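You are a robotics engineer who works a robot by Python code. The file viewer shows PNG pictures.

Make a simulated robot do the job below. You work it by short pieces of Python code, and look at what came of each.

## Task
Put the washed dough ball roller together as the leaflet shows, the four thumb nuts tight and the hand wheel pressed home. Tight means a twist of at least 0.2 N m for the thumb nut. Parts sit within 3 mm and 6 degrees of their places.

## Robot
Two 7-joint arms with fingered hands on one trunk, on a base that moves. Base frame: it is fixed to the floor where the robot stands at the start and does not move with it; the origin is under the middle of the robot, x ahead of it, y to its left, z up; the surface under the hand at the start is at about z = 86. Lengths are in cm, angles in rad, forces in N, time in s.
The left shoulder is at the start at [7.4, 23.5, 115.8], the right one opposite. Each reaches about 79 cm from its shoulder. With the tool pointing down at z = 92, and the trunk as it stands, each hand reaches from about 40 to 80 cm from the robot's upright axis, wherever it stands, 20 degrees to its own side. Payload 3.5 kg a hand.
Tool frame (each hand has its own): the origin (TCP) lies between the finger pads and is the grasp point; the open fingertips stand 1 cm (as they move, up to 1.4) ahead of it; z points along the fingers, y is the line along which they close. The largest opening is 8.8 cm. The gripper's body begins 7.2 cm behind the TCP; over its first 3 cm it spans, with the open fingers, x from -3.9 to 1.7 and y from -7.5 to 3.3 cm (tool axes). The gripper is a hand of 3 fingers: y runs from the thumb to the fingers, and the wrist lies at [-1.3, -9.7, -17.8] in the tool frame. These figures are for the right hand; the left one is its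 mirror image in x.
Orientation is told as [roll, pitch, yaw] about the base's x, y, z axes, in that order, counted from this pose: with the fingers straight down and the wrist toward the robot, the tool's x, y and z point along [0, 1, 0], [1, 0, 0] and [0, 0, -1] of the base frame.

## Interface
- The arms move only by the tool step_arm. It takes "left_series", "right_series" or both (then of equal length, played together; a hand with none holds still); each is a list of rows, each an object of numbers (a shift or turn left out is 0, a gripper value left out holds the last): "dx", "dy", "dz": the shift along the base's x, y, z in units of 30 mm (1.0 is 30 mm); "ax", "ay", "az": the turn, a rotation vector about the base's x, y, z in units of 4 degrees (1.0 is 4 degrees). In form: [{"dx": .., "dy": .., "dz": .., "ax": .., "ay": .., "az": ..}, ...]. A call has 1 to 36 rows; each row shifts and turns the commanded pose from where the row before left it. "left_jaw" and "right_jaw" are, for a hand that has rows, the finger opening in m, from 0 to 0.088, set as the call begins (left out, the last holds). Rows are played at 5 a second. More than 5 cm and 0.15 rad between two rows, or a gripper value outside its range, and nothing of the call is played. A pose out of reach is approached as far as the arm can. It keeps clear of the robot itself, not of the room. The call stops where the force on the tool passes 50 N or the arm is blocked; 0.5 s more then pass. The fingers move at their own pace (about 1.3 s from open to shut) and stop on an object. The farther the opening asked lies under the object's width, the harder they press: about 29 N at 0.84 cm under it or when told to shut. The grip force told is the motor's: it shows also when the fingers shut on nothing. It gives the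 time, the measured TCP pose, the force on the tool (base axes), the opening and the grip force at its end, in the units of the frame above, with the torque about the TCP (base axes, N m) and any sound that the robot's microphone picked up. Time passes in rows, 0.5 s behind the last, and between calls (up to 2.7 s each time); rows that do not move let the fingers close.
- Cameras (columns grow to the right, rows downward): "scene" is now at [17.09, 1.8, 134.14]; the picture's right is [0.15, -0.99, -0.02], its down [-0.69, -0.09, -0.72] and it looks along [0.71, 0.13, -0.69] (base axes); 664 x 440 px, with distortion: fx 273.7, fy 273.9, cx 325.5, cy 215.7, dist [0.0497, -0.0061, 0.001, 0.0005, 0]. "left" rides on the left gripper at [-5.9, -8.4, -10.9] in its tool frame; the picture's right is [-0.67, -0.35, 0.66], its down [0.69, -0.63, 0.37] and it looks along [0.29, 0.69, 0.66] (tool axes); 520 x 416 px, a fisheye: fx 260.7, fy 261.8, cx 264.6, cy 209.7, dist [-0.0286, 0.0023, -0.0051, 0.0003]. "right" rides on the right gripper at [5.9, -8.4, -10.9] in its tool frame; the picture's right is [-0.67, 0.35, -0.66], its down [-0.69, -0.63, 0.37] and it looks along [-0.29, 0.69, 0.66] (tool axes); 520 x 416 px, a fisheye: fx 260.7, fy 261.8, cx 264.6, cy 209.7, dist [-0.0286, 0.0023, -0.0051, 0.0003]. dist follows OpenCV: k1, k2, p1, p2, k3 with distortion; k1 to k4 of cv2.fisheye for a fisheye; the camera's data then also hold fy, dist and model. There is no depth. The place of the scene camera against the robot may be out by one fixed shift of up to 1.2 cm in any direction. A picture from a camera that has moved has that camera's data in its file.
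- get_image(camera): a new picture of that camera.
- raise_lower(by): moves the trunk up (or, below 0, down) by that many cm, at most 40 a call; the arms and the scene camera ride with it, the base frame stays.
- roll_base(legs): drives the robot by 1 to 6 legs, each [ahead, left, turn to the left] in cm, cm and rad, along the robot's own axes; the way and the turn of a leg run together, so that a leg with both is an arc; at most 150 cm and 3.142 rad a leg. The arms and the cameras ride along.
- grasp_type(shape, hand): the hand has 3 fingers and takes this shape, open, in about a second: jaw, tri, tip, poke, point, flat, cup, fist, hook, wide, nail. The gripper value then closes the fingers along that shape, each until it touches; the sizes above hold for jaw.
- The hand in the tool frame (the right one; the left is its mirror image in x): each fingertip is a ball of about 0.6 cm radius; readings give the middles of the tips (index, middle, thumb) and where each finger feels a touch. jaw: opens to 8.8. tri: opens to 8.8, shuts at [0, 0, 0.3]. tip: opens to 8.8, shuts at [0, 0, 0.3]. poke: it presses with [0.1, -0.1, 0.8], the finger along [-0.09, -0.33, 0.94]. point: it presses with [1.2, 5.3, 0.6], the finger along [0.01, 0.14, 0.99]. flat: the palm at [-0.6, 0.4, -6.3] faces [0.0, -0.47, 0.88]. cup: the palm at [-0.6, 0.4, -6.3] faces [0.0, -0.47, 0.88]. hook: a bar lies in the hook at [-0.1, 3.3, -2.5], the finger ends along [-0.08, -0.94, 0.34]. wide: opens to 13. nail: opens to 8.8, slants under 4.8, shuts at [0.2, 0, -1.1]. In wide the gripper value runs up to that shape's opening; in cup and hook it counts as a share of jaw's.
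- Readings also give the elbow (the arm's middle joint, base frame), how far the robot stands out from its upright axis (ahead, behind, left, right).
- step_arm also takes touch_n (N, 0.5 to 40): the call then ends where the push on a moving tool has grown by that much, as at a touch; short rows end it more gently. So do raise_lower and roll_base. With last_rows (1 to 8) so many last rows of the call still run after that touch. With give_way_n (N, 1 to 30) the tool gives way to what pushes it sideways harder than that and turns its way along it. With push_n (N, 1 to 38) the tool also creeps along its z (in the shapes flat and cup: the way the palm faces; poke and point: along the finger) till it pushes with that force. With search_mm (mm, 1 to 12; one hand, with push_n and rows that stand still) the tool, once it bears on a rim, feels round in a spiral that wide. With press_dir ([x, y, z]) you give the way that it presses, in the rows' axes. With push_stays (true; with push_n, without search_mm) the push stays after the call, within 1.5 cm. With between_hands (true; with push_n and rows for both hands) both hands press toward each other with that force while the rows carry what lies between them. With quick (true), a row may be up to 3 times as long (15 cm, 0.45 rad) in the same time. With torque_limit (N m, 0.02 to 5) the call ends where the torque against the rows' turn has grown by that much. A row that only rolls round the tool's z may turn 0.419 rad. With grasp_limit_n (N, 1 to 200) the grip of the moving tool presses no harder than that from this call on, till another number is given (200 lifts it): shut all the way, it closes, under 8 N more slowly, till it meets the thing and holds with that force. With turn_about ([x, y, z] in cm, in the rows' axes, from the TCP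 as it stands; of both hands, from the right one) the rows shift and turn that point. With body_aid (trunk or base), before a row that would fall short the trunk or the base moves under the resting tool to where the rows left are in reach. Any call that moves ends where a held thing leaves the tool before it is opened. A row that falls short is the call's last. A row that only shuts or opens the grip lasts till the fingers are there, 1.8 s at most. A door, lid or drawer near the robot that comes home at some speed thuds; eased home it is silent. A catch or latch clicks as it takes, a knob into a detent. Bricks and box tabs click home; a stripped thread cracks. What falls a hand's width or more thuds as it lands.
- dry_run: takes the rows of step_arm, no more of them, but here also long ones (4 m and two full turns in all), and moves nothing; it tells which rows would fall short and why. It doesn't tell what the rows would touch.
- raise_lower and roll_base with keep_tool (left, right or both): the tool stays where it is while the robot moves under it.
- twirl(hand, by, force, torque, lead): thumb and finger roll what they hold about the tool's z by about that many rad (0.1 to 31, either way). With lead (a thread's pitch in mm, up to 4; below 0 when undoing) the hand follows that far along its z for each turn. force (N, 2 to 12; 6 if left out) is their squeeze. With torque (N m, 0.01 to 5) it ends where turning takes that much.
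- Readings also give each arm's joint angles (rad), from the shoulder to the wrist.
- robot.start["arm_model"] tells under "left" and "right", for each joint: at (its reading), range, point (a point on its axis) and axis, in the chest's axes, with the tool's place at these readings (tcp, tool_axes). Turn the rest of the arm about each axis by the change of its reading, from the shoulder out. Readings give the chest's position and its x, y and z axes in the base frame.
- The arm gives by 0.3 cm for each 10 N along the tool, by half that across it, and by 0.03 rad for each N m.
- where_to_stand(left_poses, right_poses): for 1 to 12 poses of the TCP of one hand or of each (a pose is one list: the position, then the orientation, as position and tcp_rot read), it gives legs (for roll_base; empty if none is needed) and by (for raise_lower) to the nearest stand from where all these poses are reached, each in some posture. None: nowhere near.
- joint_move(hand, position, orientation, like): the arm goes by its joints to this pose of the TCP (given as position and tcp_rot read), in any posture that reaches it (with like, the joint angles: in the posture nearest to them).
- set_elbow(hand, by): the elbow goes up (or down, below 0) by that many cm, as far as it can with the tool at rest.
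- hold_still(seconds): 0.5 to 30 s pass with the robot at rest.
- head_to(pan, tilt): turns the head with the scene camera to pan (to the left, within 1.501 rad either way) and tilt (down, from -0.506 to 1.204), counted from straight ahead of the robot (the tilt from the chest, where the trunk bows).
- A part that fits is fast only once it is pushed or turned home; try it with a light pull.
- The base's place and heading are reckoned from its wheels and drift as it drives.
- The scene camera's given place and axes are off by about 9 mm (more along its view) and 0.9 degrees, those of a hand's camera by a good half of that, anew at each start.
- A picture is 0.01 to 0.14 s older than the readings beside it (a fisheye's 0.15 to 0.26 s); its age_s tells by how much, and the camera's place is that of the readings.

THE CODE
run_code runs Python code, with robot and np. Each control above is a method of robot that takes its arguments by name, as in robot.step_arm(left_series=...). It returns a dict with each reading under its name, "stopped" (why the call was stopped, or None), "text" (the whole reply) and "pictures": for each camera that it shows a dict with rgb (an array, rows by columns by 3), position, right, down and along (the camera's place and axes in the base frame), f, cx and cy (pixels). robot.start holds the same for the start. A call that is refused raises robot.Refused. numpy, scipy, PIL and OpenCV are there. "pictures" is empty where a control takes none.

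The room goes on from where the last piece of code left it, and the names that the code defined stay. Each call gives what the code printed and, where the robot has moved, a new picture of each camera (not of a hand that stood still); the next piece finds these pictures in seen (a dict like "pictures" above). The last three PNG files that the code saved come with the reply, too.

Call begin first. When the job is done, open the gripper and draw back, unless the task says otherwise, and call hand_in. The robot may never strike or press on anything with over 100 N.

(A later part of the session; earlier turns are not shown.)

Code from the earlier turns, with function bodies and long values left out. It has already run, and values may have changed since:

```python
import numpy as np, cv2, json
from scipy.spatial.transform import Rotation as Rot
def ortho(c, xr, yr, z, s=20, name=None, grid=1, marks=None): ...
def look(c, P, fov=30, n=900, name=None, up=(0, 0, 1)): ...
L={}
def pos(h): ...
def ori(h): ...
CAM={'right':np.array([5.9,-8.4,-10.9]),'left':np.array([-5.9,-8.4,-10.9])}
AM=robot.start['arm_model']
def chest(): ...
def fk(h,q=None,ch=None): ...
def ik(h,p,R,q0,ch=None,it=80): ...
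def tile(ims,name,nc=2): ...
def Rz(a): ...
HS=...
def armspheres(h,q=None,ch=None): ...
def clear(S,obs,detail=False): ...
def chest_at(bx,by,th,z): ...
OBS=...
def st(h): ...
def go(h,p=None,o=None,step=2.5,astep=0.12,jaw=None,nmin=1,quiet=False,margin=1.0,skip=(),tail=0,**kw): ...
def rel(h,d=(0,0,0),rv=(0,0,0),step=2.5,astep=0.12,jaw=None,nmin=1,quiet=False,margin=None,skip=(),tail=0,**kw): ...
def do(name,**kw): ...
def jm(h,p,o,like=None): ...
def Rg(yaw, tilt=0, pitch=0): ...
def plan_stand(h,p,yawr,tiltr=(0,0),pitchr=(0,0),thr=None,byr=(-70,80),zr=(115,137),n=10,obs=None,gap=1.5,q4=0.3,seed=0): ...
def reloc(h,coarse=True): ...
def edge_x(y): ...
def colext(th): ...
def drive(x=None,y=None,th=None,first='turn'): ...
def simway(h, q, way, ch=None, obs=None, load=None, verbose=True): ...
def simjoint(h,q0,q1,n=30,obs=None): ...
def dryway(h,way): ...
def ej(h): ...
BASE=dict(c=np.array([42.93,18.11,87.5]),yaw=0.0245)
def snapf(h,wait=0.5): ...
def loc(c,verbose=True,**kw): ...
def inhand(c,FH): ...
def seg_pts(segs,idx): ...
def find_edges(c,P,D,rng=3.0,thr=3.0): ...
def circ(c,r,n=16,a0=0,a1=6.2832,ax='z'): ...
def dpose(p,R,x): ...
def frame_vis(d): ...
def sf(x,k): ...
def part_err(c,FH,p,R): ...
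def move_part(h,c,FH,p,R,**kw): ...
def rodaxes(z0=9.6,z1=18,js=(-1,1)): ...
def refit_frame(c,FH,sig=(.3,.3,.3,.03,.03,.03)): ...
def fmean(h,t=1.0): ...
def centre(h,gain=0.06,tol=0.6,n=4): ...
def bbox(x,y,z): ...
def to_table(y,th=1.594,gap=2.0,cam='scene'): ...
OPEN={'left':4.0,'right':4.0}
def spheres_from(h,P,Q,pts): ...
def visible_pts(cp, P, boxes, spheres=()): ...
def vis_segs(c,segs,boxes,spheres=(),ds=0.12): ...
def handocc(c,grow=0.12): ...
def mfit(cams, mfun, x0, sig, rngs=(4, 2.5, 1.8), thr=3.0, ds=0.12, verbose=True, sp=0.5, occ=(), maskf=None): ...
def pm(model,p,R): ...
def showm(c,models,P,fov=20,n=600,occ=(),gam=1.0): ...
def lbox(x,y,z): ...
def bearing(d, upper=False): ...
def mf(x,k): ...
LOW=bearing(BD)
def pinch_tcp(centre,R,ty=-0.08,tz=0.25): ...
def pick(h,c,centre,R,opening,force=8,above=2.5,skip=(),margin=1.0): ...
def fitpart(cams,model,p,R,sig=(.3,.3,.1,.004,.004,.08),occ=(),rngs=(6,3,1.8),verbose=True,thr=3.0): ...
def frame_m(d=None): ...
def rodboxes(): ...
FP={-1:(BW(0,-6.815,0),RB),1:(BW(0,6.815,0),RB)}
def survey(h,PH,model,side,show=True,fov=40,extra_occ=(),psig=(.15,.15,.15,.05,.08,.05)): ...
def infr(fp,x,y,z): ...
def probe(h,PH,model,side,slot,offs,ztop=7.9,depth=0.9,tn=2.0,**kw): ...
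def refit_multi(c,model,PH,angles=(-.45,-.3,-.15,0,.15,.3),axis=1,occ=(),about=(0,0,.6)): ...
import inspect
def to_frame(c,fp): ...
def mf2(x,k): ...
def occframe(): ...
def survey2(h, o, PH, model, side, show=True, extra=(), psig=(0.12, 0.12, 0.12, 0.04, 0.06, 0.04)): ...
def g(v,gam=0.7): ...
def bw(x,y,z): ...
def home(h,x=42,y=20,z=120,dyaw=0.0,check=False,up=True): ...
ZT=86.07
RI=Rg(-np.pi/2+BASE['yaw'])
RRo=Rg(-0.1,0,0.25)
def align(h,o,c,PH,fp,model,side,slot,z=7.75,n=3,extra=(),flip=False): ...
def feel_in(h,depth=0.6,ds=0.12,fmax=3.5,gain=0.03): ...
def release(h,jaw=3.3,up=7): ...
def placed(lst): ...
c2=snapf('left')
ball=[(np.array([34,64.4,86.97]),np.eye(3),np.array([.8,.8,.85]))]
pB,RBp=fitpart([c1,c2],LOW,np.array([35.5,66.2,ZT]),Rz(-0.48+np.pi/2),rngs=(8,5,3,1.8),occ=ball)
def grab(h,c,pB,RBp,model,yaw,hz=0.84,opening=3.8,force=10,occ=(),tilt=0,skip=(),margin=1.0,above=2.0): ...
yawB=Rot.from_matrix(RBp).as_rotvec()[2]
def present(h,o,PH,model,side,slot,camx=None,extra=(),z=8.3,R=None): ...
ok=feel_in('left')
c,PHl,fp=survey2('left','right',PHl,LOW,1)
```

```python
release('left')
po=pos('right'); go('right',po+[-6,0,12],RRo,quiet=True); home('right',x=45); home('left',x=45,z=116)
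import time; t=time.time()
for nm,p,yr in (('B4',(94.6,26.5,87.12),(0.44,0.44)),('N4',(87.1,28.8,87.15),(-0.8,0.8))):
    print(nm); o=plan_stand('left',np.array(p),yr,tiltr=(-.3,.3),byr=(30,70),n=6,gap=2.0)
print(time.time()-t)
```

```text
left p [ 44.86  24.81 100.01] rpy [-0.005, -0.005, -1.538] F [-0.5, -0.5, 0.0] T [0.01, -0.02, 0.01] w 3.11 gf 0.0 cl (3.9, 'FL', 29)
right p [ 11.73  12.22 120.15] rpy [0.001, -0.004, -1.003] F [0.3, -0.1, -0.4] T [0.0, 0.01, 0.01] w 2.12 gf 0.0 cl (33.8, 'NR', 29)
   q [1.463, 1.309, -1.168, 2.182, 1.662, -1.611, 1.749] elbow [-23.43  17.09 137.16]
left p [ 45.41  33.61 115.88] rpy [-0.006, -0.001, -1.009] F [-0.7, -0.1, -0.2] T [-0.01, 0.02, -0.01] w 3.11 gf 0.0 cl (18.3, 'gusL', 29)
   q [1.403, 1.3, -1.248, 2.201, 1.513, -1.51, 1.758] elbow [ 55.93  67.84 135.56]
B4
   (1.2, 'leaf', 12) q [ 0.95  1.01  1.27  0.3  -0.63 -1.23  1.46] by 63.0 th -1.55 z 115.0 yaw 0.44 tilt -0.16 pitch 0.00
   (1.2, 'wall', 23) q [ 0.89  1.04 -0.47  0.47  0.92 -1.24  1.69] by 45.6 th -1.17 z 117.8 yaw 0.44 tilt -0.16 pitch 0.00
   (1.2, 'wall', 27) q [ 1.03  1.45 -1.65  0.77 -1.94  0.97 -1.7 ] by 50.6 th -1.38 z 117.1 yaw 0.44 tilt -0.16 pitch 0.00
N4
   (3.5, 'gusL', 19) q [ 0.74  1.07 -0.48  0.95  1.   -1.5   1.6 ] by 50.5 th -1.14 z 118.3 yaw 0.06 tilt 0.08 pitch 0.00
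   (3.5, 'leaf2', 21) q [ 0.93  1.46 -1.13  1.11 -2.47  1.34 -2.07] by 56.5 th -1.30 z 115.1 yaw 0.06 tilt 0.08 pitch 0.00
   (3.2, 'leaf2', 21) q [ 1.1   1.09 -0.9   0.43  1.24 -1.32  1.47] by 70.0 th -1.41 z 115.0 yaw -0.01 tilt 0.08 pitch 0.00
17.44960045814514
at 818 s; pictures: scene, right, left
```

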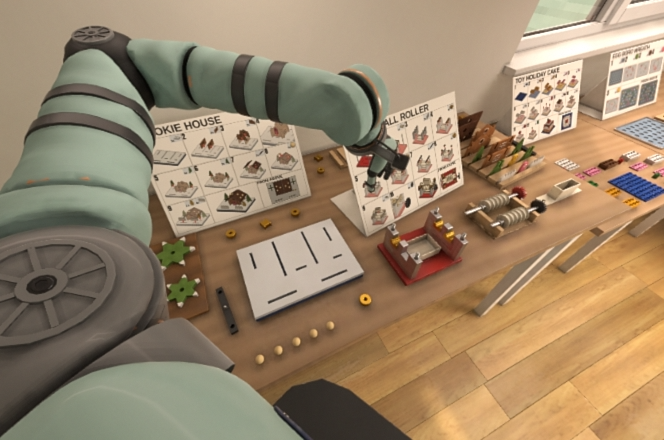

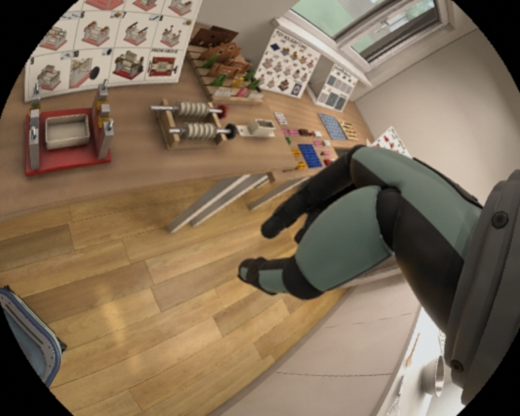

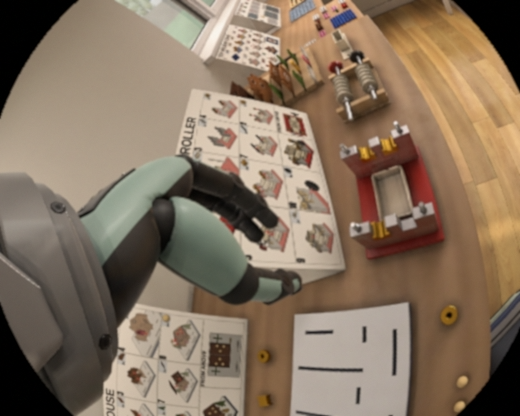

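```python
OPEN['left']=3.6
def detail(h,q,ch,n=5):
    d=clear(armspheres(h,q,ch),OBS,True); P,Q,pts,axs=fk(h,q,ch)
    print('   ',[(k,round(float(v[0]),1),v[1]) for k,v in sorted(d.items(),key=lambda kv:kv[1][0])[:n]],'sh',pts[1],'el',pts[3],'wr',pts[5])
obs2={k:v for k,v in OBS.items() if k!='wall'}
o=plan_stand('left',np.array((94.6,26.5,87.12)),(0.44,0.44),tiltr=(-.15,-.1),byr=(35,65),n=10,gap=2.0,obs=obs2,q4=0.5)
for c_,x in o[:5]:
    ch=chest_at(edge_x(x[7])-2-colext(x[8]),x[7],x[8],x[9]); print(x); detail('left',x[:7],ch)
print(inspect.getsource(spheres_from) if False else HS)
```

```text
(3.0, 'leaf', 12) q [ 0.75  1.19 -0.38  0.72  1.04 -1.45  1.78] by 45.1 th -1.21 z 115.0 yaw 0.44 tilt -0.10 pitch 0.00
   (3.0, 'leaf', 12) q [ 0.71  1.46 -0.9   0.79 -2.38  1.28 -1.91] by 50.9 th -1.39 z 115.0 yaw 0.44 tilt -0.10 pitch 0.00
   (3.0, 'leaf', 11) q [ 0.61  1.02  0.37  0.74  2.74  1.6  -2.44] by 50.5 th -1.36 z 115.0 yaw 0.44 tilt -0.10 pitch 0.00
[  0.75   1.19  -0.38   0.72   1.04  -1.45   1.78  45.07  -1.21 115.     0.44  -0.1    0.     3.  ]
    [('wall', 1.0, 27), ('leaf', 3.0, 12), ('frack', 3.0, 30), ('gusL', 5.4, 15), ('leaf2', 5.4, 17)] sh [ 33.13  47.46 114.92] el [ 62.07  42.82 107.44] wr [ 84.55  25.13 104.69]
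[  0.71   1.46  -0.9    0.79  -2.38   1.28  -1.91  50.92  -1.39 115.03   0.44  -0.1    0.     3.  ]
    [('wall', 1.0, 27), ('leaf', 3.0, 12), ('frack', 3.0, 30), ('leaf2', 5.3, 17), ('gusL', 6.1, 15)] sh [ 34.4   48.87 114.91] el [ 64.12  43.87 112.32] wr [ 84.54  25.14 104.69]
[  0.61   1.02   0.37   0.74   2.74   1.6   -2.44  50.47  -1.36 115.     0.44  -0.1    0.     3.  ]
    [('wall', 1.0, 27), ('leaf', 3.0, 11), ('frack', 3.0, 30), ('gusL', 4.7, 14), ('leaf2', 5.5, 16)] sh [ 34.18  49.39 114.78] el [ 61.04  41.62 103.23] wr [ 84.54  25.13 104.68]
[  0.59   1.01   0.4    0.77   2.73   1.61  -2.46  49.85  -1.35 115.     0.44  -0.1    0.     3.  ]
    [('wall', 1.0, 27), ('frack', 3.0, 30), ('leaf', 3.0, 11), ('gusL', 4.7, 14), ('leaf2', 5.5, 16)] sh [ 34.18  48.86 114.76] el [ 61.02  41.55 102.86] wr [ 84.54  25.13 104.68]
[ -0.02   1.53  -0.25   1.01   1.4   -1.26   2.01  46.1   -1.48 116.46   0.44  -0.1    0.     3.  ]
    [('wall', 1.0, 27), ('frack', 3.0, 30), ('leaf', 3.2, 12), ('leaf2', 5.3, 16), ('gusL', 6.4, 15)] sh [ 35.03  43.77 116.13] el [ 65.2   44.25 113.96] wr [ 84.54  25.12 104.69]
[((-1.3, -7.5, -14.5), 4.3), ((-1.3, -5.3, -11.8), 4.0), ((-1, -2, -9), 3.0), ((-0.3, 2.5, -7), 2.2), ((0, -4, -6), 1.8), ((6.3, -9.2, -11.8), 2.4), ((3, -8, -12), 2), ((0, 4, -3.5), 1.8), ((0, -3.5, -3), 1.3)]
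at 818 s; pictures: none, as the robot has not moved
```

```python
do('raise_lower',by=4)
drive(3,47,-1.42); reloc('left')
drive(edge_x(47)-colext(-1.42)-2.2,47,-1.42); reloc('left')
do('head_to',pan=1.2,tilt=0.6)
st('left'); ej('left'); print(L['chest position'])
dryway('left',[((60,15,120),Rg(-0.7)),((78,24,118),Rg(-0.1)),((87.1,28.8,116),Rg(0.06,0.08))])
```

```text
base [ 2.84 46.86 -1.41] gap 9.3 None
reloc left n 154 rms 0.16 [-0.32  0.06  0.06] [ 0.15 -0.    0.04]
W [-1.2038, 0.023, -0.0358] base [ 2.5  46.96 -1.41]
base [10.06 47.27 -1.42] gap 2.1 None
reloc left n 145 rms 0.16 [-0.17 -0.26  0.08] [ 0.28 -0.03 -0.04]
W [-1.3854, -0.2193, -0.0366] base [ 9.75 46.83 -1.42]
left p [ 36.13   4.91 119.84] rpy [0.001, 0.002, -1.432] F [-0.4, 0.0, 0.4] T [0.0, 0.0, 0.02] w 3.11 gf 0.1 cl (22.5, 'leaf', 7)
   q [1.34, 1.264, -1.187, 2.173, 1.518, -1.555, 1.745] elbow [ 59.09  31.82 139.18]
[  9.34  49.32 133.85]
11 ['every row is in reach']
   [ 60  15 120] (11.1, 'leaf', 29) err 0.0 q [ 1.17  1.87 -1.23  2.21  1.54 -1.48  1.95]
   [ 78  24 118] (5.7, 'leaf', 30) err 0.0 q [ 1.05  2.03 -1.37  1.85  1.57 -1.36  2.  ]
   [ 87.1  28.8 116. ] (7.2, 'leaf2', 29) err 0.0 q [ 0.99  1.95 -1.45  1.49  1.63 -1.28  1.81]
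at 827 s; pictures: scene, right, left
```

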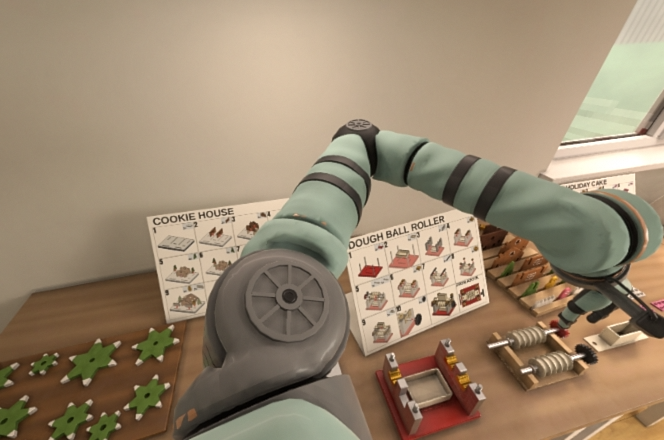

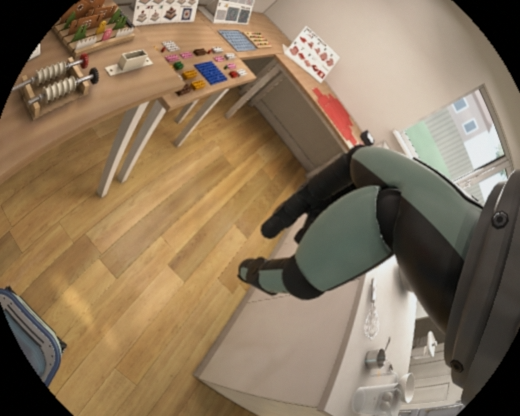

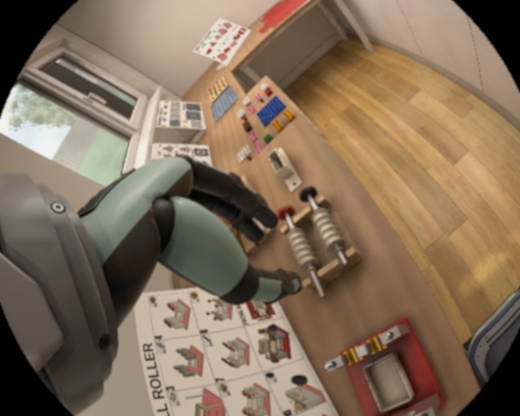

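```python
OPEN['left']=3.8
go('left',(60,15,121),Rg(-0.7),jaw=3.8,quiet=True); go('left',(78,24,120),Rg(-0.1),quiet=True); go('left',(87.1,28.0,116),Rg(0.06,0.05)); ej('left')
c1=snapf('left')
ortho(c1,(78,104),(14,42),ZT+0.7,s=34,name='a.png',grid=2)
```

```text
left p [ 87.    27.97 115.95] rpy [0.054, 0.003, 0.057] F [-0.2, 0.5, 0.2] T [-0.01, 0.02, 0.0] w 3.72 gf 0.1 cl (7.8, 'leaf2', 29)
   q [0.906, 1.934, -1.363, 1.454, 1.634, -1.253, 1.792] elbow [ 62.45  50.99 143.28]
at 834 s; pictures: scene, left, a.png
```

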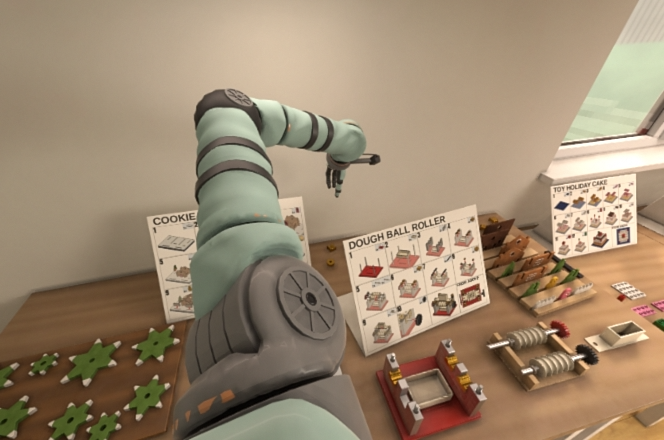

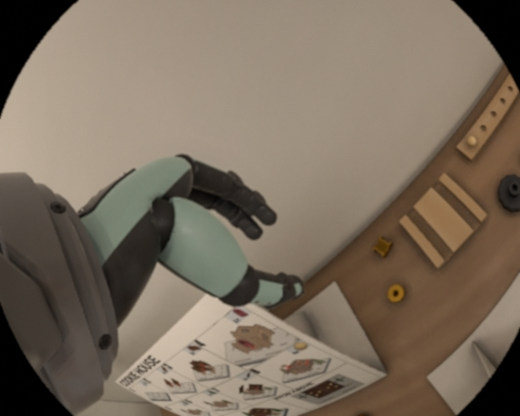

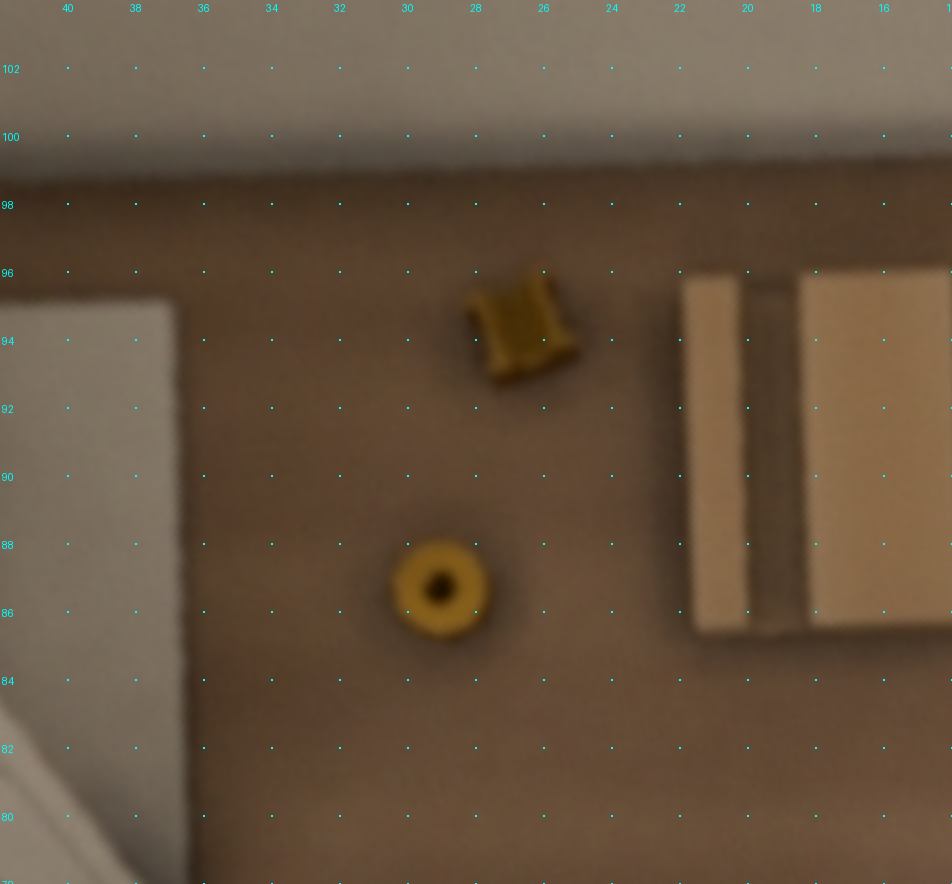

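```python
def simlower(h,by,n=10,keep=False):
    q=np.array(L[h+'_joint angles']); b=L['base']; z0=L['chest position'][2]; p=pos(h); Q=ori(h); worst=(99,)
    off=chest()[0]-chest_at(*b,z0)[0]
    for t in np.linspace(0,1,n+1)[1:]:
        cp,cR=chest_at(*b,z0+by*t); ch=(cp+off,cR)
        q,e=ik(h,p+[0,0,0 if keep else by*t],Q,q,ch); c=clear(armspheres(h,q,ch),OBS); worst=min(worst,c,key=lambda c:c[0])
    print('lower',worst,'err %.3f'%e,q); detail(h,q,ch); return q,ch,p+[0,0,0 if keep else by]
q,ch,p=simlower('left',-17)
qs=simway('left',q,[(p,ori('left')),((86.9,29,87.2),Rg(0.06,0.05)),((86.9,29,92),Rg(0.06,0.05)),((92,26.5,92),Rg(0.44,-0.1)),((94.6,26.5,87.2),Rg(0.44,-0.1))],ch)
for q_ in qs: detail('left',q_,ch)
```

```text
lower (4.5, 'leaf', 18) err 0.000 [ 0.91  2.06 -1.37  1.54  1.65 -1.14  1.78]
    [('leaf', 4.5, 18), ('leaf2', 5.4, 22), ('gusL', 6.0, 25), ('wall', 7.9, 23), ('frack', 12.1, 29)] sh [ 34.28  44.45 117.08] el [ 62.02  49.14 128.2 ] wr [ 77.39  27.69 116.82]
   [86.9 29.  87.2] (1.4, 'leaf', 15) err 0.0 q [ 0.78  1.87 -1.51  1.48  1.39 -0.88  1.98]
   [86.9 29.  92. ] (1.5, 'leaf', 15) err 0.0 q [ 0.83  1.97 -1.46  1.54  1.49 -0.96  1.9 ]
   [92.  26.5 92. ] (2.0, 'leaf', 16) err 0.0 q [ 0.88  1.78 -1.43  1.18  1.65 -1.12  2.1 ]
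   [94.6 26.5 87.2] (0.9, 'wall', 27) err 0.0 q [ 0.82  1.61 -1.45  0.91  1.69 -1.    1.97]
    [('leaf', 4.5, 18), ('leaf2', 5.4, 22), ('gusL', 6.0, 25), ('wall', 7.9, 23), ('frack', 12.1, 29)] sh [ 34.28  44.45 117.08] el [ 62.02  49.14 128.2 ] wr [ 77.39  27.69 116.82]
    [('leaf', 1.5, 15), ('leaf2', 3.1, 21), ('gusL', 3.7, 19), ('frack', 6.3, 27), ('wall', 8.0, 23)] sh [ 34.31  44.66 116.92] el [ 63.76  46.04 123.68] wr [ 77.2   28.8  105.02]
    [('leaf', 1.7, 16), ('leaf2', 3.9, 21), ('gusL', 3.9, 19), ('frack', 7.7, 29), ('wall', 8.0, 23)] sh [ 34.3   44.58 116.98] el [ 62.96  47.67 126.16] wr [ 77.2   28.8  109.82]
    [('leaf', 2.5, 13), ('wall', 3.5, 27), ('frack', 5.0, 30), ('leaf2', 5.9, 21), ('gusL', 5.9, 17)] sh [ 34.29  44.5  117.04] el [ 64.08  43.77 122.21] wr [ 81.94  25.12 109.57]
    [('wall', 0.9, 27), ('leaf', 1.1, 12), ('frack', 3.0, 30), ('gusL', 5.5, 14), ('leaf2', 6.0, 17)] sh [ 34.3   44.6  116.96] el [ 64.32  40.92 117.73] wr [ 84.53  25.13 104.77]
at 834 s; pictures: none, as the robot has not moved
```

```python
do('set_elbow',hand='left',by=-9); ej('left'); st('left')
q,ch,p=simlower('left',-17)
qs=simway('left',q,[(p,ori('left')),((86.9,29,87.2),Rg(0.06,0.05)),((86.9,29,92),Rg(0.06,0.05)),((92,26.5,92),Rg(0.44,-0.1)),((94.6,26.5,87.2),Rg(0.44,-0.1))],ch)
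for q_ in qs: detail('left',q_,ch)
```

```text
q [1.651, 1.965, -2.023, 1.45, 1.613, -1.328, 1.77] elbow [ 62.22  51.31 141.3 ]
left p [ 87.04  27.98 115.97] rpy [0.054, 0.001, 0.055] F [-0.6, 0.2, 0.7] T [-0.01, 0.0, 0.01] w 3.72 gf 0.1 cl (7.6, 'leaf2', 29)
lower (4.1, 'leaf', 17) err 0.000 [ 1.71  2.12 -1.94  1.55  1.58 -1.34  1.75]
    [('leaf', 4.1, 17), ('leaf2', 5.4, 22), ('gusL', 5.9, 25), ('wall', 7.9, 23), ('frack', 12.1, 29)] sh [ 33.98  43.12 116.18] el [ 62.12  51.04 123.94] wr [ 77.37  27.75 116.81]
   [86.9 29.  87.2] (1.5, 'leaf', 16) err 0.0 q [ 1.55  1.94 -2.22  1.51  1.38 -0.9   1.95]
   [86.9 29.  92. ] (1.6, 'leaf', 15) err 0.0 q [ 1.63  2.05 -2.12  1.55  1.46 -1.08  1.85]
   [92.  26.5 92. ] (2.0, 'leaf', 16) err 0.0 q [ 1.59  1.83 -2.18  1.21  1.7  -1.07  2.08]
   [94.6 26.5 87.2] (0.0, 'leaf', 11) err 0.0 q [ 1.37  1.64 -2.23  0.97  1.89 -0.84  1.92]
    [('leaf', 4.1, 17), ('leaf2', 5.4, 22), ('gusL', 5.9, 25), ('wall', 7.9, 23), ('frack', 12.1, 29)] sh [ 33.98  43.12 116.18] el [ 62.12  51.04 123.94] wr [ 77.37  27.75 116.81]
    [('leaf', 1.5, 15), ('leaf2', 3.1, 21), ('gusL', 3.7, 19), ('frack', 6.3, 27), ('wall', 8.0, 23)] sh [ 34.07  43.16 115.87] el [ 63.29  46.35 123.03] wr [ 77.21  28.8  105.03]
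    [('leaf', 1.7, 16), ('leaf2', 3.9, 21), ('gusL', 3.9, 19), ('frack', 7.7, 29), ('wall', 8.0, 23)] sh [ 34.02  43.13 116.03] el [ 62.63  49.36 123.65] wr [ 77.21  28.8  109.83]
    [('leaf', 2.2, 13), ('wall', 3.5, 27), ('frack', 5.0, 30), ('gusL', 5.8, 17), ('leaf2', 5.9, 21)] sh [ 34.05  43.15 115.94] el [ 63.53  42.86 122.71] wr [ 81.94  25.13 109.57]
    [('leaf', 0.0, 11), ('wall', 0.9, 27), ('frack', 3.0, 30), ('gusL', 4.8, 14), ('leaf2', 6.3, 18)] sh [ 34.16  43.26 115.55] el [ 63.76  38.43 119.51] wr [ 84.54  25.13 104.77]
at 836 s; pictures: scene
```

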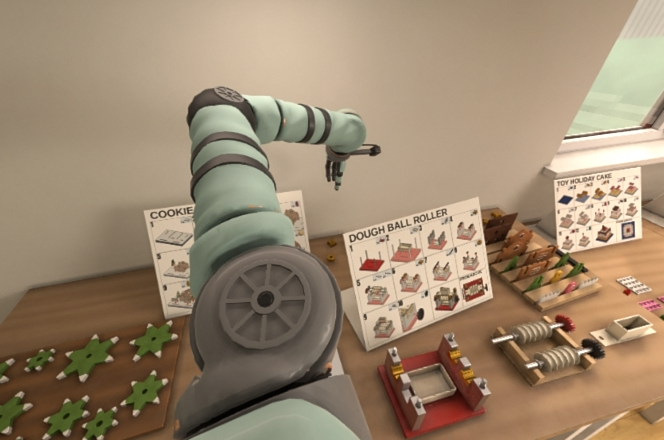

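```python
def ik_fix(h,p,R,q0,j,val,ch=None,it=60):
    rg=np.array(AM[h]['range']); q=np.array(q0,float); q[j]=val
    for k in range(it):
        P,Q,pts,axs=fk(h,q,ch); e=np.r_[(np.array(p)-P)/20,Rot.from_matrix(R@Q.T).as_rotvec()]
        if np.linalg.norm(e)<5e-4: break
        J=np.concatenate([np.cross(axs,P-pts).T/20,axs.T]); J[:,j]=0
        dq=J.T@np.linalg.solve(J@J.T+1e-4*np.eye(6),e); m=np.abs(dq).max()
        q=np.clip(q+dq*min(1,0.3/m),rg[:,0]+0.03,rg[:,1]-0.03); q[j]=val
    return q,np.linalg.norm(e)
def selfmotion(h,p,R,q0,vals,ch=None,j=0,obs=None,verbose=True):
    out=[]; q=np.array(q0)
    for v in vals:
        q,e=ik_fix(h,p,R,q,j,v,ch); cl=clear(armspheres(h,q,ch),obs or OBS); out.append((q.copy(),e,cl))
        if verbose: print('  ',q,'e %.3f'%e,cl,'el',fk(h,q,ch)[2][3])
    return out
b=L['base']
for z in (116,121):
    ch=chest_at(*b,z); print('trunk',z)
    selfmotion('left',(86.9,29,87.2),Rg(0.06,0.05),[0.78,1.87,-1.51,1.48,1.39,-0.88,1.98],[0.8,0.4,0,-0.3,-0.6],ch)
    selfmotion('left',(94.6,26.5,87.2),Rg(0.44,-0.1),[0.82,1.61,-1.45,0.91,1.69,-1.,1.97],[0.8,0.4,0,-0.3,-0.6],ch,obs=obs2)
print('now'); sm=selfmotion('left',pos('left'),ori('left'),L['left_joint angles'],[1.3,0.9,0.5,0.1,-0.2])
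```

```text
trunk 116
   [ 0.8   1.9  -1.52  1.5   1.4  -0.88  1.96] e 0.000 (1.4, 'leaf', 15) el [ 63.45  46.   123.48]
   [ 0.4   1.9  -1.1   1.49  1.42 -0.89  1.96] e 0.000 (1.5, 'leaf', 15) el [ 63.49  46.33 123.2 ]
   [ 0.    1.88 -0.68  1.47  1.43 -0.92  1.95] e 0.000 (1.7, 'leaf', 15) el [ 63.53  46.84 122.73]
   [-0.3   1.83 -0.32  1.45  1.42 -0.98  1.94] e 0.000 (2.0, 'leaf', 15) el [ 63.65  47.81 121.78]
   [-0.6   1.7   0.15  1.43  1.36 -1.14  1.92] e 0.136 (1.9, 'leaf2', 21) el [ 63.62  50.89 119.78]
   [ 0.8   1.64 -1.41  0.94  1.69 -1.01  1.96] e 0.000 (1.1, 'leaf', 12) el [ 64.25  41.06 117.43]
   [ 0.4   1.56 -0.74  0.92  1.5  -1.19  1.96] e 0.000 (2.3, 'leaf', 12) el [ 64.4   43.2  114.43]
   [ 0.    1.48 -0.14  0.94  1.36 -1.4   2.04] e 0.406 (0.8, 'leaf2', 18) el [ 64.13  47.67 112.16]
   [-0.3   1.68 -0.14  1.01  1.52 -1.27  2.19] e 0.743 (-2.7, 'leaf2', 20) el [ 64.03  49.5  117.95]
   [-0.6   1.92 -0.14  1.03  1.65 -1.01  2.25] e 0.902 (-2.9, 'leaf2', 20) el [ 63.1   46.94 123.98]
trunk 121
   [ 0.8   1.73 -1.62  1.37  1.33 -0.83  2.02] e 0.000 (1.2, 'leaf', 15) el [ 63.99  44.92 124.81]
   [ 0.4   1.71 -1.12  1.36  1.32 -0.92  1.99] e 0.000 (1.8, 'leaf', 15) el [ 64.14  46.69 123.33]
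   [ 0.    1.61 -0.54  1.34  1.27 -1.08  1.93] e 0.000 (2.6, 'leaf', 15) el [ 64.1   49.24 120.39]
   [-0.3   1.4   0.06  1.34  1.16 -1.35  1.86] e 0.313 (-0.1, 'leaf2', 21) el [ 63.    53.81 115.84]
   [-0.6   1.69  0.06  1.36  1.28 -1.12  2.03] e 0.622 (-1.7, 'leaf2', 21) el [ 63.36  53.01 124.41]
   [ 0.8   1.44 -1.55  0.71  1.74 -0.92  1.89] e 0.000 (-0.1, 'leaf', 11) el [ 63.32  39.23 118.07]
   [ 0.4   1.3  -0.48  0.69  1.21 -1.22  1.86] e 0.000 (1.6, 'leaf', 12) el [ 62.89  42.08 113.13]
   [ 0.    1.24  0.12  0.83  1.04 -1.52  2.03] e 0.711 (-2.1, 'leaf2', 19) el [ 62.49  49.32 111.12]
   [-0.3   1.43  0.12  0.96  1.23 -1.48  2.26] e 1.078 (-3.6, 'leaf2', 20) el [ 63.23  53.47 116.88]
   [-0.6   1.7   0.12  1.03  1.36 -1.26  2.4 ] e 1.267 (-3.0, 'leaf2', 21) el [ 63.36  52.77 124.75]
now
   [ 1.3   1.94 -1.69  1.44  1.64 -1.31  1.77] e 0.000 (7.9, 'wall', 23) el [ 62.41  51.03 141.56]
   [ 0.9   1.94 -1.3   1.44  1.67 -1.31  1.77] e 0.000 (7.9, 'wall', 23) el [ 62.39  51.   141.61]
   [ 0.5   1.95 -0.91  1.42  1.69 -1.3   1.76] e 0.000 (7.9, 'wall', 23) el [ 62.34  50.95 141.66]
   [ 0.1   1.95 -0.52  1.4   1.72 -1.29  1.76] e 0.000 (7.9, 'wall', 23) el [ 62.25  50.86 141.76]
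   [-0.2   1.96 -0.25  1.38  1.73 -1.27  1.76] e 0.000 (7.9, 'wall', 23) el [ 62.11  50.67 142.03]
at 836 s; pictures: none, as the robot has not moved
```

```python
qn=selfmotion('left',pos('left'),ori('left'),L['left_joint angles'],[1.2,0.7,0.2],verbose=False)[-1][0]
simjoint('left',L['left_joint angles'],qn)
jm('left',pos('left'),ori('left'),like=qn); ej('left')
do('roll_base',legs=[[-3.0,0.4,0.0]],keep_tool='left'); print(L['base'],edge_x(L['base'][1])-L['base'][0]-colext(L['base'][2])); st('left'); ej('left')
q,ch,p=simlower('left',-16)
qs=simway('left',q,[(p,ori('left')),((86.9,29,87.2),Rg(0.0,0.05)),((86.9,29,92),Rg(0.0,0.05)),((92,26.5,92),Rg(0.44,-0.1)),((94.6,26.5,87.2),Rg(0.44,-0.1))],ch)
for q_ in qs: detail('left',q_,ch)
```

```text
joint path (7.4, 'wall', 23) min [ 86.89  27.98 115.97] max [ 87.67  28.6  116.74]
left p [ 87.11  28.03 116.04] rpy [0.054, 0.001, 0.055] F [0.0, 0.5, 0.3] T [0.01, 0.02, 0.0] w 3.72 gf 0.0 cl (7.7, 'leaf2', 29)
   q [1.337, 1.957, -1.737, 1.452, 1.628, -1.302, 1.772] elbow [ 62.38  51.29 141.86]
[ 9.87 49.7  -1.42] 2.2837591959175043
left p [ 87.09  28.07 116.06] rpy [0.052, 0.002, 0.052] F [-0.1, 0.5, 1.2] T [0.01, 0.01, 0.01] w 3.72 gf 0.1 cl (7.7, 'leaf2', 29)
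   q [0.848, 1.864, -1.187, 1.374, 1.66, -1.377, 1.785] elbow [ 63.24  52.1  140.68]
lower (5.1, 'leaf', 18) err 0.000 [ 0.84  2.01 -1.19  1.48  1.69 -1.25  1.77]
    [('leaf', 5.1, 18), ('leaf2', 5.4, 22), ('gusL', 6.3, 25), ('wall', 7.9, 23), ('frack', 13.1, 29)] sh [ 34.37  47.43 116.21] el [ 62.49  50.76 126.87] wr [ 77.43  27.9  117.91]
   [86.9 29.  87.2] (1.9, 'leaf', 16) err 0.0 q [ 0.7   1.84 -1.33  1.45  1.41 -0.93  1.91]
   [86.9 29.  92. ] (2.1, 'leaf', 16) err 0.0 q [ 0.74  1.93 -1.3   1.5   1.51 -1.    1.84]
   [92.  26.5 92. ] (2.4, 'leaf', 16) err 0.0 q [ 0.83  1.72 -1.25  1.11  1.64 -1.24  2.11]
   [94.6 26.5 87.2] (0.9, 'wall', 27) err 0.0 q [ 0.79  1.54 -1.26  0.83  1.63 -1.12  1.95]
    [('leaf', 5.1, 18), ('leaf2', 5.4, 22), ('gusL', 6.3, 25), ('wall', 7.9, 23), ('frack', 13.1, 29)] sh [ 34.37  47.43 116.21] el [ 62.49  50.76 126.87] wr [ 77.43  27.9  117.91]
    [('leaf', 2.5, 15), ('leaf2', 2.8, 21), ('gusL', 4.0, 19), ('frack', 6.1, 27), ('wall', 8.0, 23)] sh [ 34.4   47.66 116.04] el [ 64.02  48.33 122.14] wr [ 77.21  29.38 105.02]
    [('leaf', 2.2, 16), ('leaf2', 3.6, 21), ('gusL', 4.2, 19), ('frack', 7.6, 29), ('wall', 8.0, 23)] sh [ 34.39  47.59 116.09] el [ 63.31  49.66 124.72] wr [ 77.21  29.38 109.82]
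    [('leaf', 2.5, 13), ('wall', 3.5, 27), ('frack', 5.0, 30), ('leaf2', 5.9, 21), ('gusL', 5.9, 17)] sh [ 34.38  47.45 116.19] el [ 64.32  45.31 119.96] wr [ 81.93  25.13 109.57]
    [('wall', 0.9, 27), ('leaf', 1.8, 12), ('frack', 3.0, 30), ('leaf2', 5.7, 17), ('gusL', 5.8, 14)] sh [ 34.38  47.5  116.15] el [ 64.2   42.43 115.39] wr [ 84.53  25.13 104.77]
at 841 s; pictures: scene, right
```

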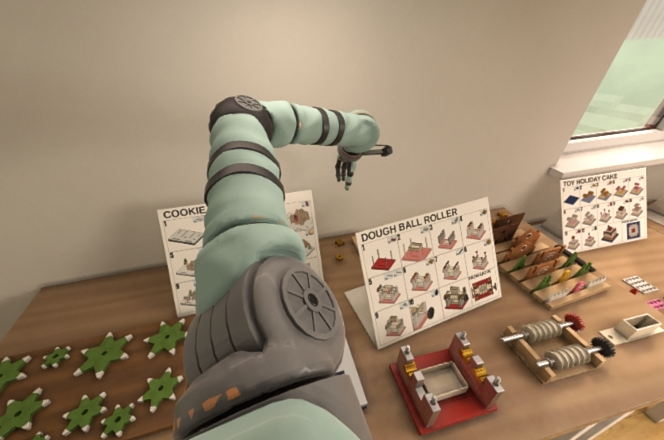

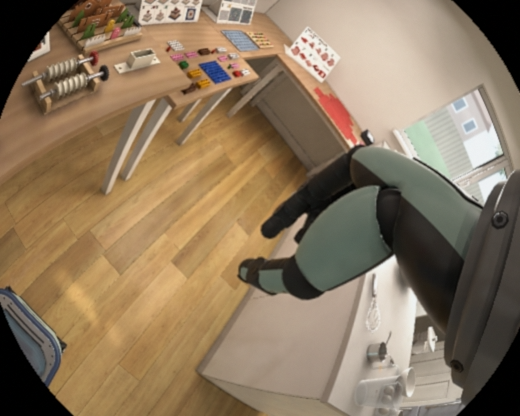

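```python
reloc('scene')
do('raise_lower',by=-9); st('left'); ej('left')
simlower('left',-7)
do('raise_lower',by=-7,touch_n=6); st('left'); ej('left'); print(L['chest position'])
detail('left',L['left_joint angles'],None)
c1=snapf('left')
ortho(c1,(78,104),(14,42),ZT+0.7,s=34,name='a.png',grid=2)
```

```text
reloc scene n 274 rms 0.11 [0.44 0.56 0.18] [-0.14  0.22 -0.52]
W [-1.3895, 0.5401, -0.0457] base [10.32 50.36 -1.43]
left p [ 87.28  28.04 107.06] rpy [0.055, 0.001, 0.042] F [-0.3, -0.1, -0.3] T [-0.02, -0.01, -0.01] w 3.72 gf 0.0 cl (6.0, 'leaf2', 23)
   q [0.548, 1.941, -0.892, 1.417, 1.698, -1.328, 1.78] elbow [ 63.23  51.71 132.63]
lower (5.3, 'leaf', 18) err 0.000 [ 0.53  2.04 -0.93  1.47  1.73 -1.21  1.76]
    [('leaf', 5.3, 18), ('leaf2', 5.4, 22), ('gusL', 6.4, 25), ('wall', 7.7, 23), ('frack', 13.1, 29)] sh [ 34.79  48.13 115.79] el [ 62.54  50.38 127.62] wr [ 77.61  27.92 117.9 ]
left p [ 87.27  27.98 100.01] rpy [0.055, 0.001, 0.042] F [-0.1, 0.3, -0.7] T [0.0, 0.02, 0.0] w 3.72 gf 0.0 cl (5.4, 'leaf2', 22)
   q [0.291, 2.075, -0.742, 1.466, 1.777, -1.148, 1.749] elbow [ 61.75  49.71 128.67]
[ 10.57  49.39 115.94]
    [('leaf2', 5.4, 22), ('leaf', 5.5, 18), ('gusL', 6.5, 25), ('wall', 7.7, 23), ('frack', 13.2, 29)] sh [ 34.84  48.49 115.57] el [ 62.11  49.78 128.61] wr [ 77.62  27.98 118.1 ]
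at 848 s; pictures: scene, right, left, a.png
```

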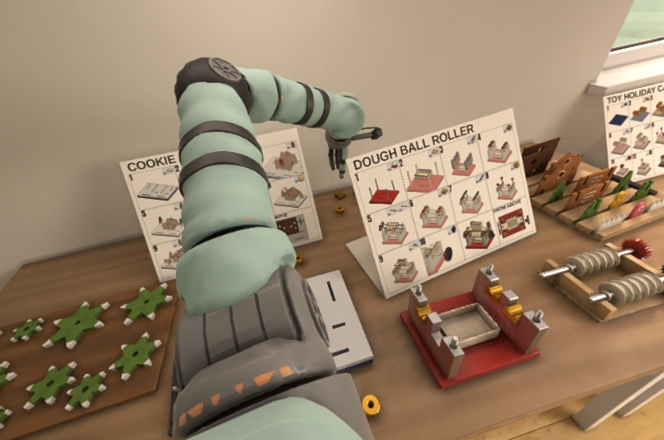

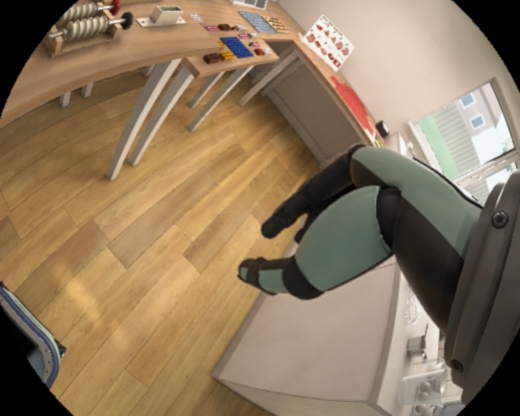

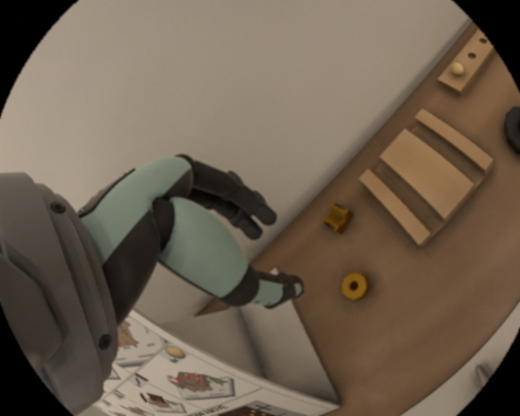

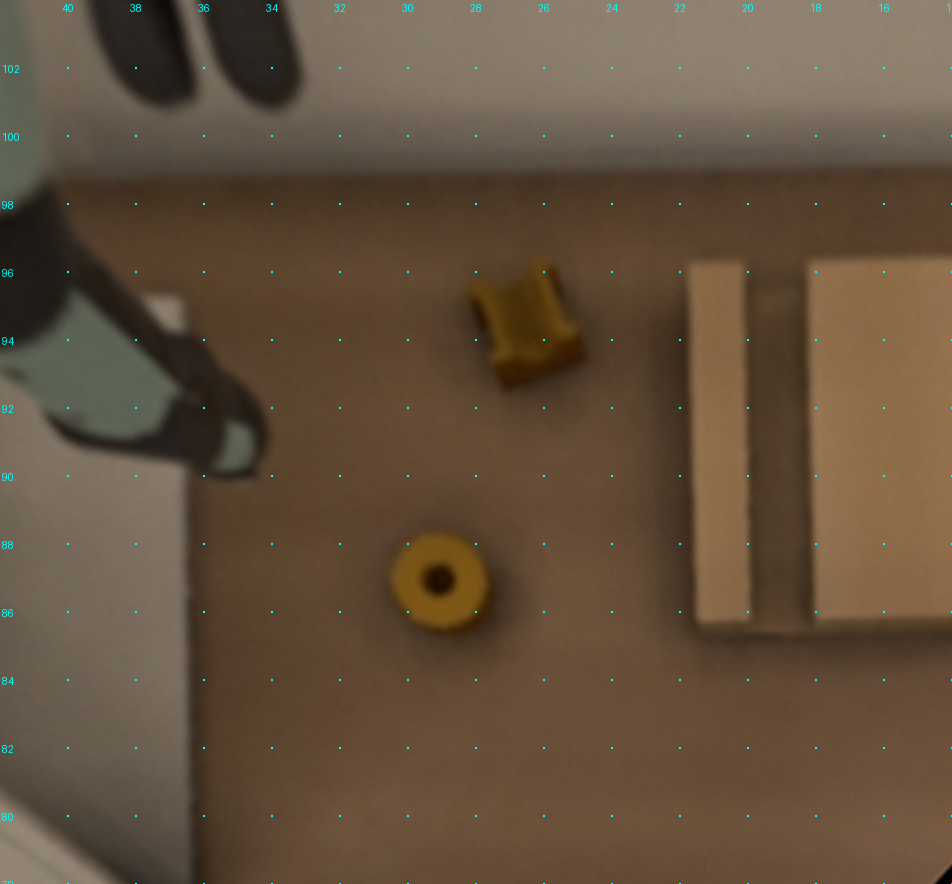

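```python
go('left',(86.8,28.8,95),Rg(0.0,0.04),step=1.2,touch_n=6,margin=1.5); detail('left',L['left_joint angles'],None)
c2=snapf('left')
go('left',(86.8,28.8,91),Rg(0.0,0.0),step=1.0,touch_n=6,margin=1.5); detail('left',L['left_joint angles'],None); ej('left')
c3=snapf('left')
tile([look(k,(86.8,28.9,86.8),18,700) for k in(c2,c3)],'a.png')
```

```text
left p [86.82 28.74 94.9 ] rpy [0.044, 0.003, 0.0] F [-0.5, -0.1, -0.3] T [0.01, 0.01, 0.0] w 3.72 gf 0.1 cl (2.8, 'leaf', 17)
    [('leaf', 2.8, 17), ('leaf2', 3.8, 22), ('gusL', 4.7, 25), ('wall', 8.1, 23), ('frack', 9.5, 29)] sh [ 34.87  48.64 115.55] el [ 62.69  49.75 127.38] wr [ 77.15  29.51 112.98]
left p [86.84 28.78 90.93] rpy [-0.001, -0.003, 0.0] F [0.8, -0.7, 0.7] T [0.02, -0.02, 0.03] w 3.72 gf 0.1 cl (2.5, 'leaf', 17)
    [('leaf', 2.5, 17), ('leaf2', 2.9, 21), ('gusL', 4.5, 19), ('frack', 7.2, 29), ('wall', 8.1, 23)] sh [ 34.86  48.7  115.54] el [ 63.52  49.67 125.19] wr [ 77.09  30.28 108.89]
   q [0.208, 1.965, -0.831, 1.52, 1.489, -0.892, 1.902] elbow [ 63.27  49.58 125.32]
at 854 s; pictures: scene, left, a.png
```

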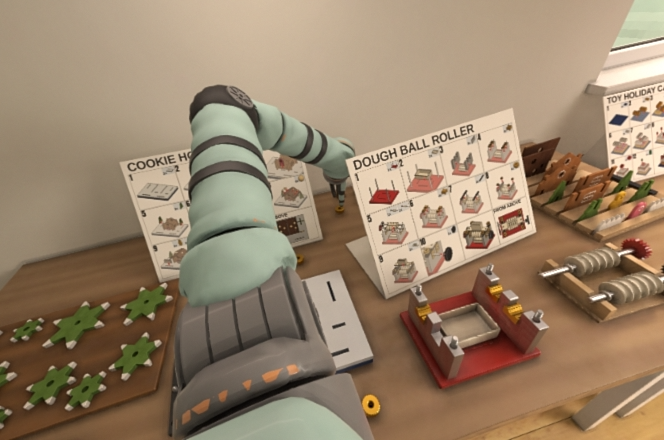

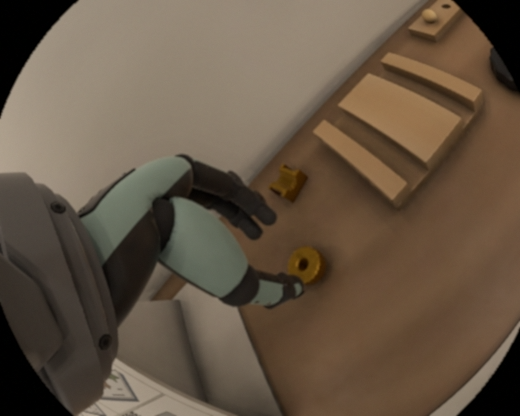

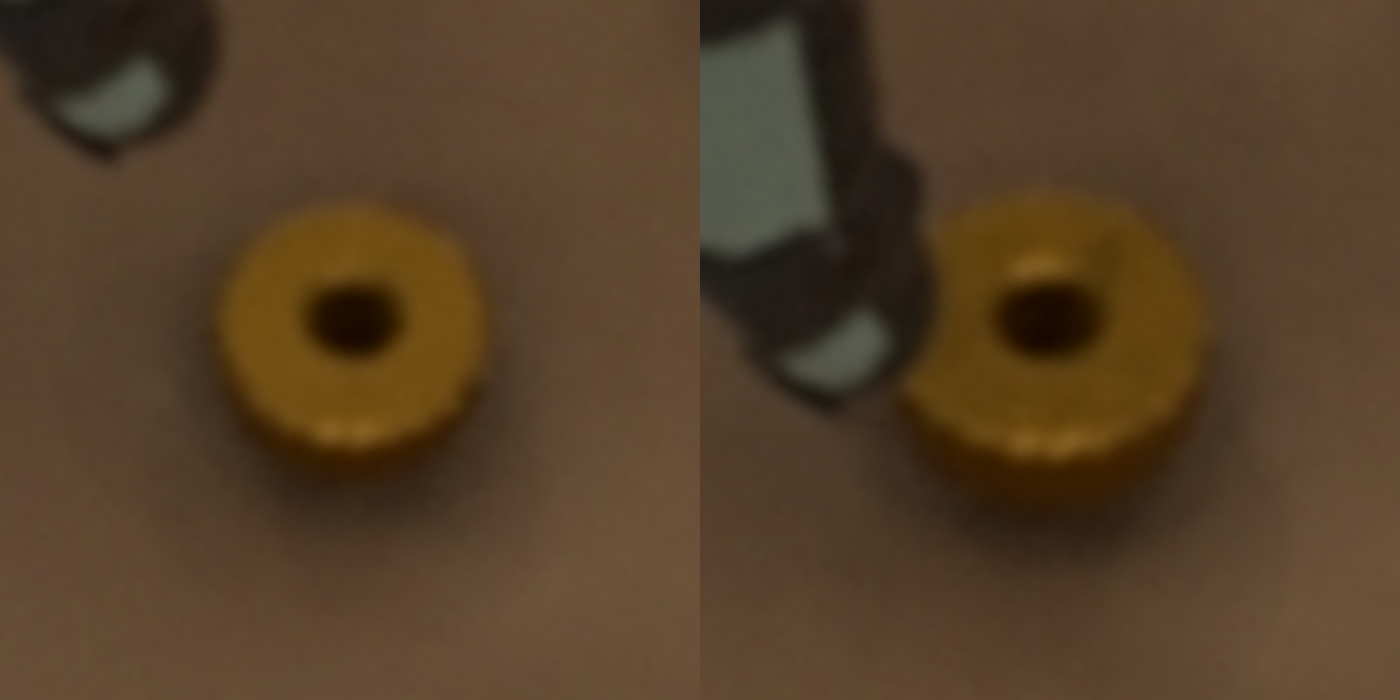

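```python
def cylboxes(r,z0,z1,n=8,c=(0,0)):
    return [(np.array([c[0],c[1],(z0+z1)/2]),Rz(np.pi*i/n),np.array([r*np.cos(np.pi/2/n),r*np.sin(np.pi/2/n),abs(z1-z0)/2])) for i in range(n)]
def nutm(r=1.35,h=1.2,rh=0.48):
    return [circ((0,0,h),r,24),circ((0,0,h),rh,12),circ((0,0,0),r,24)],cylboxes(r,0,h)
x=mfit([c1,c2,c3],lambda x,k: pm(nutm(x[3],x[4],x[5]),x[:3],np.eye(3)),[86.8,28.9,ZT,1.35,1.2,.48],[.4,.4,.05,.15,.4,.1],rngs=(6,4,2.5,1.8),thr=2.0)
tile([showm(k,[pm(nutm(*x[3:]),x[:3],np.eye(3))],(86.8,28.9,86.8),18,700,gam=.7) for k in(c2,c3)],'a.png')
```

```text
mfit n 361 of 381 med|r| 0.39 x [86.852, 28.948, 86.084, 1.348, 1.052, 0.45]
at 854 s; pictures: a.png
```

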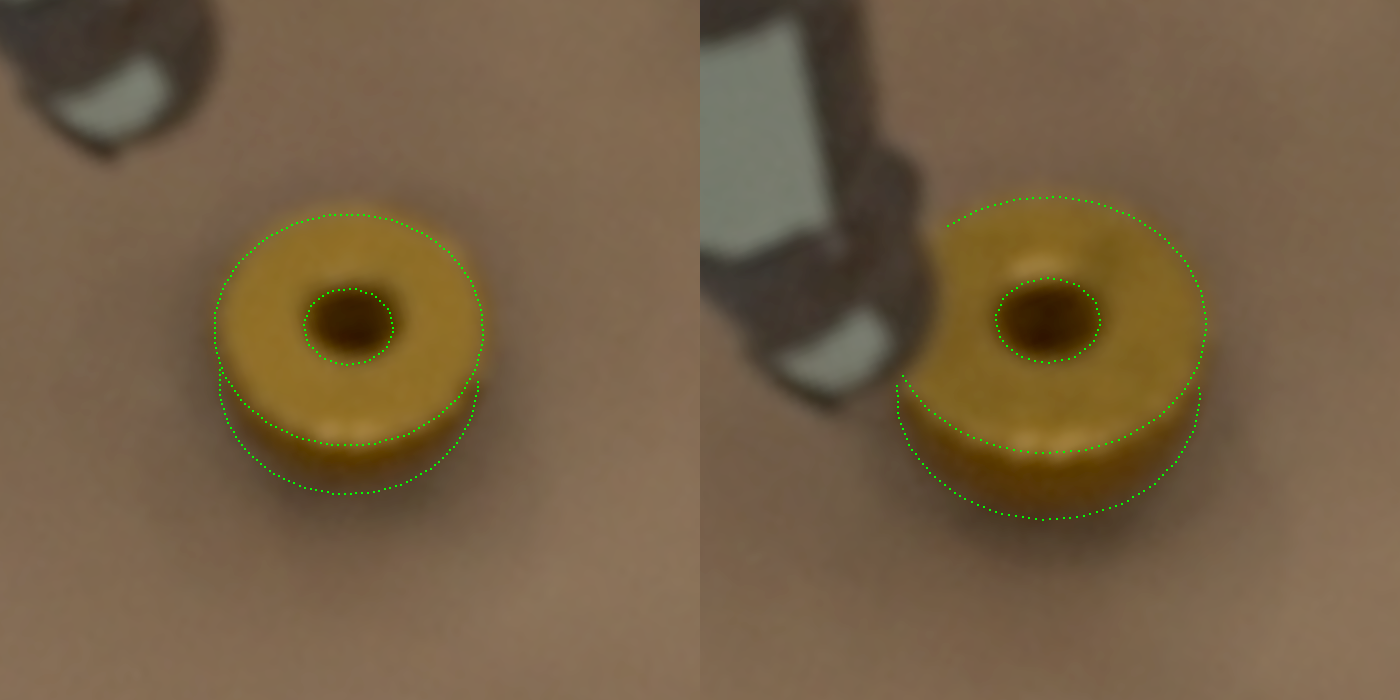

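```python
NUT=nutm(1.35,1.1,.45)
pN=np.array([86.8,28.9,86.08])
res=pick('left',c3,pN+[0,0,0.82],Rg(0.0),4.2,force=8,above=2.2,margin=1.3)
pre,post=res
tile([look(k,pN+[0,0,.6],28,700) for k in(pre,post)],'a.png')
rel('left',(0,0,3),step=0.6)
```

```text
left p [86.81 28.87 87.24] rpy [-0.001, 0.008, 0.001] F [-1.0, -0.1, 0.1] T [-0.03, 0.01, -0.01] w 4.12 gf 0.0 cl (2.2, 'leaf2', 21)
left p [86.81 28.89 87.26] rpy [0.0, 0.006, 0.0] F [0.13, 0.05, -0.08] T [-0.02, -0.03, -0.02] w 1.92 gf 8.0 cl (2.1, 'leaf2', 21)
   tips [[-0.74, 1.56, 0.38], [0.67, 1.56, 0.23], [-0.01, -1.71, 0.3]] ['left_touch: [[-0.51, 1.18, 0.41], [0.68, 1.15, 0.26], [0.03, -1.29, 0.3]]']
left p [86.79 28.75 90.22] rpy [0.0, 0.006, 0.0] F [-0.4, 0.1, -0.9] T [0.0, -0.02, -0.03] w 1.92 gf 7.9 cl (2.6, 'leaf', 16)
at 862 s; pictures: scene, left, a.png
```

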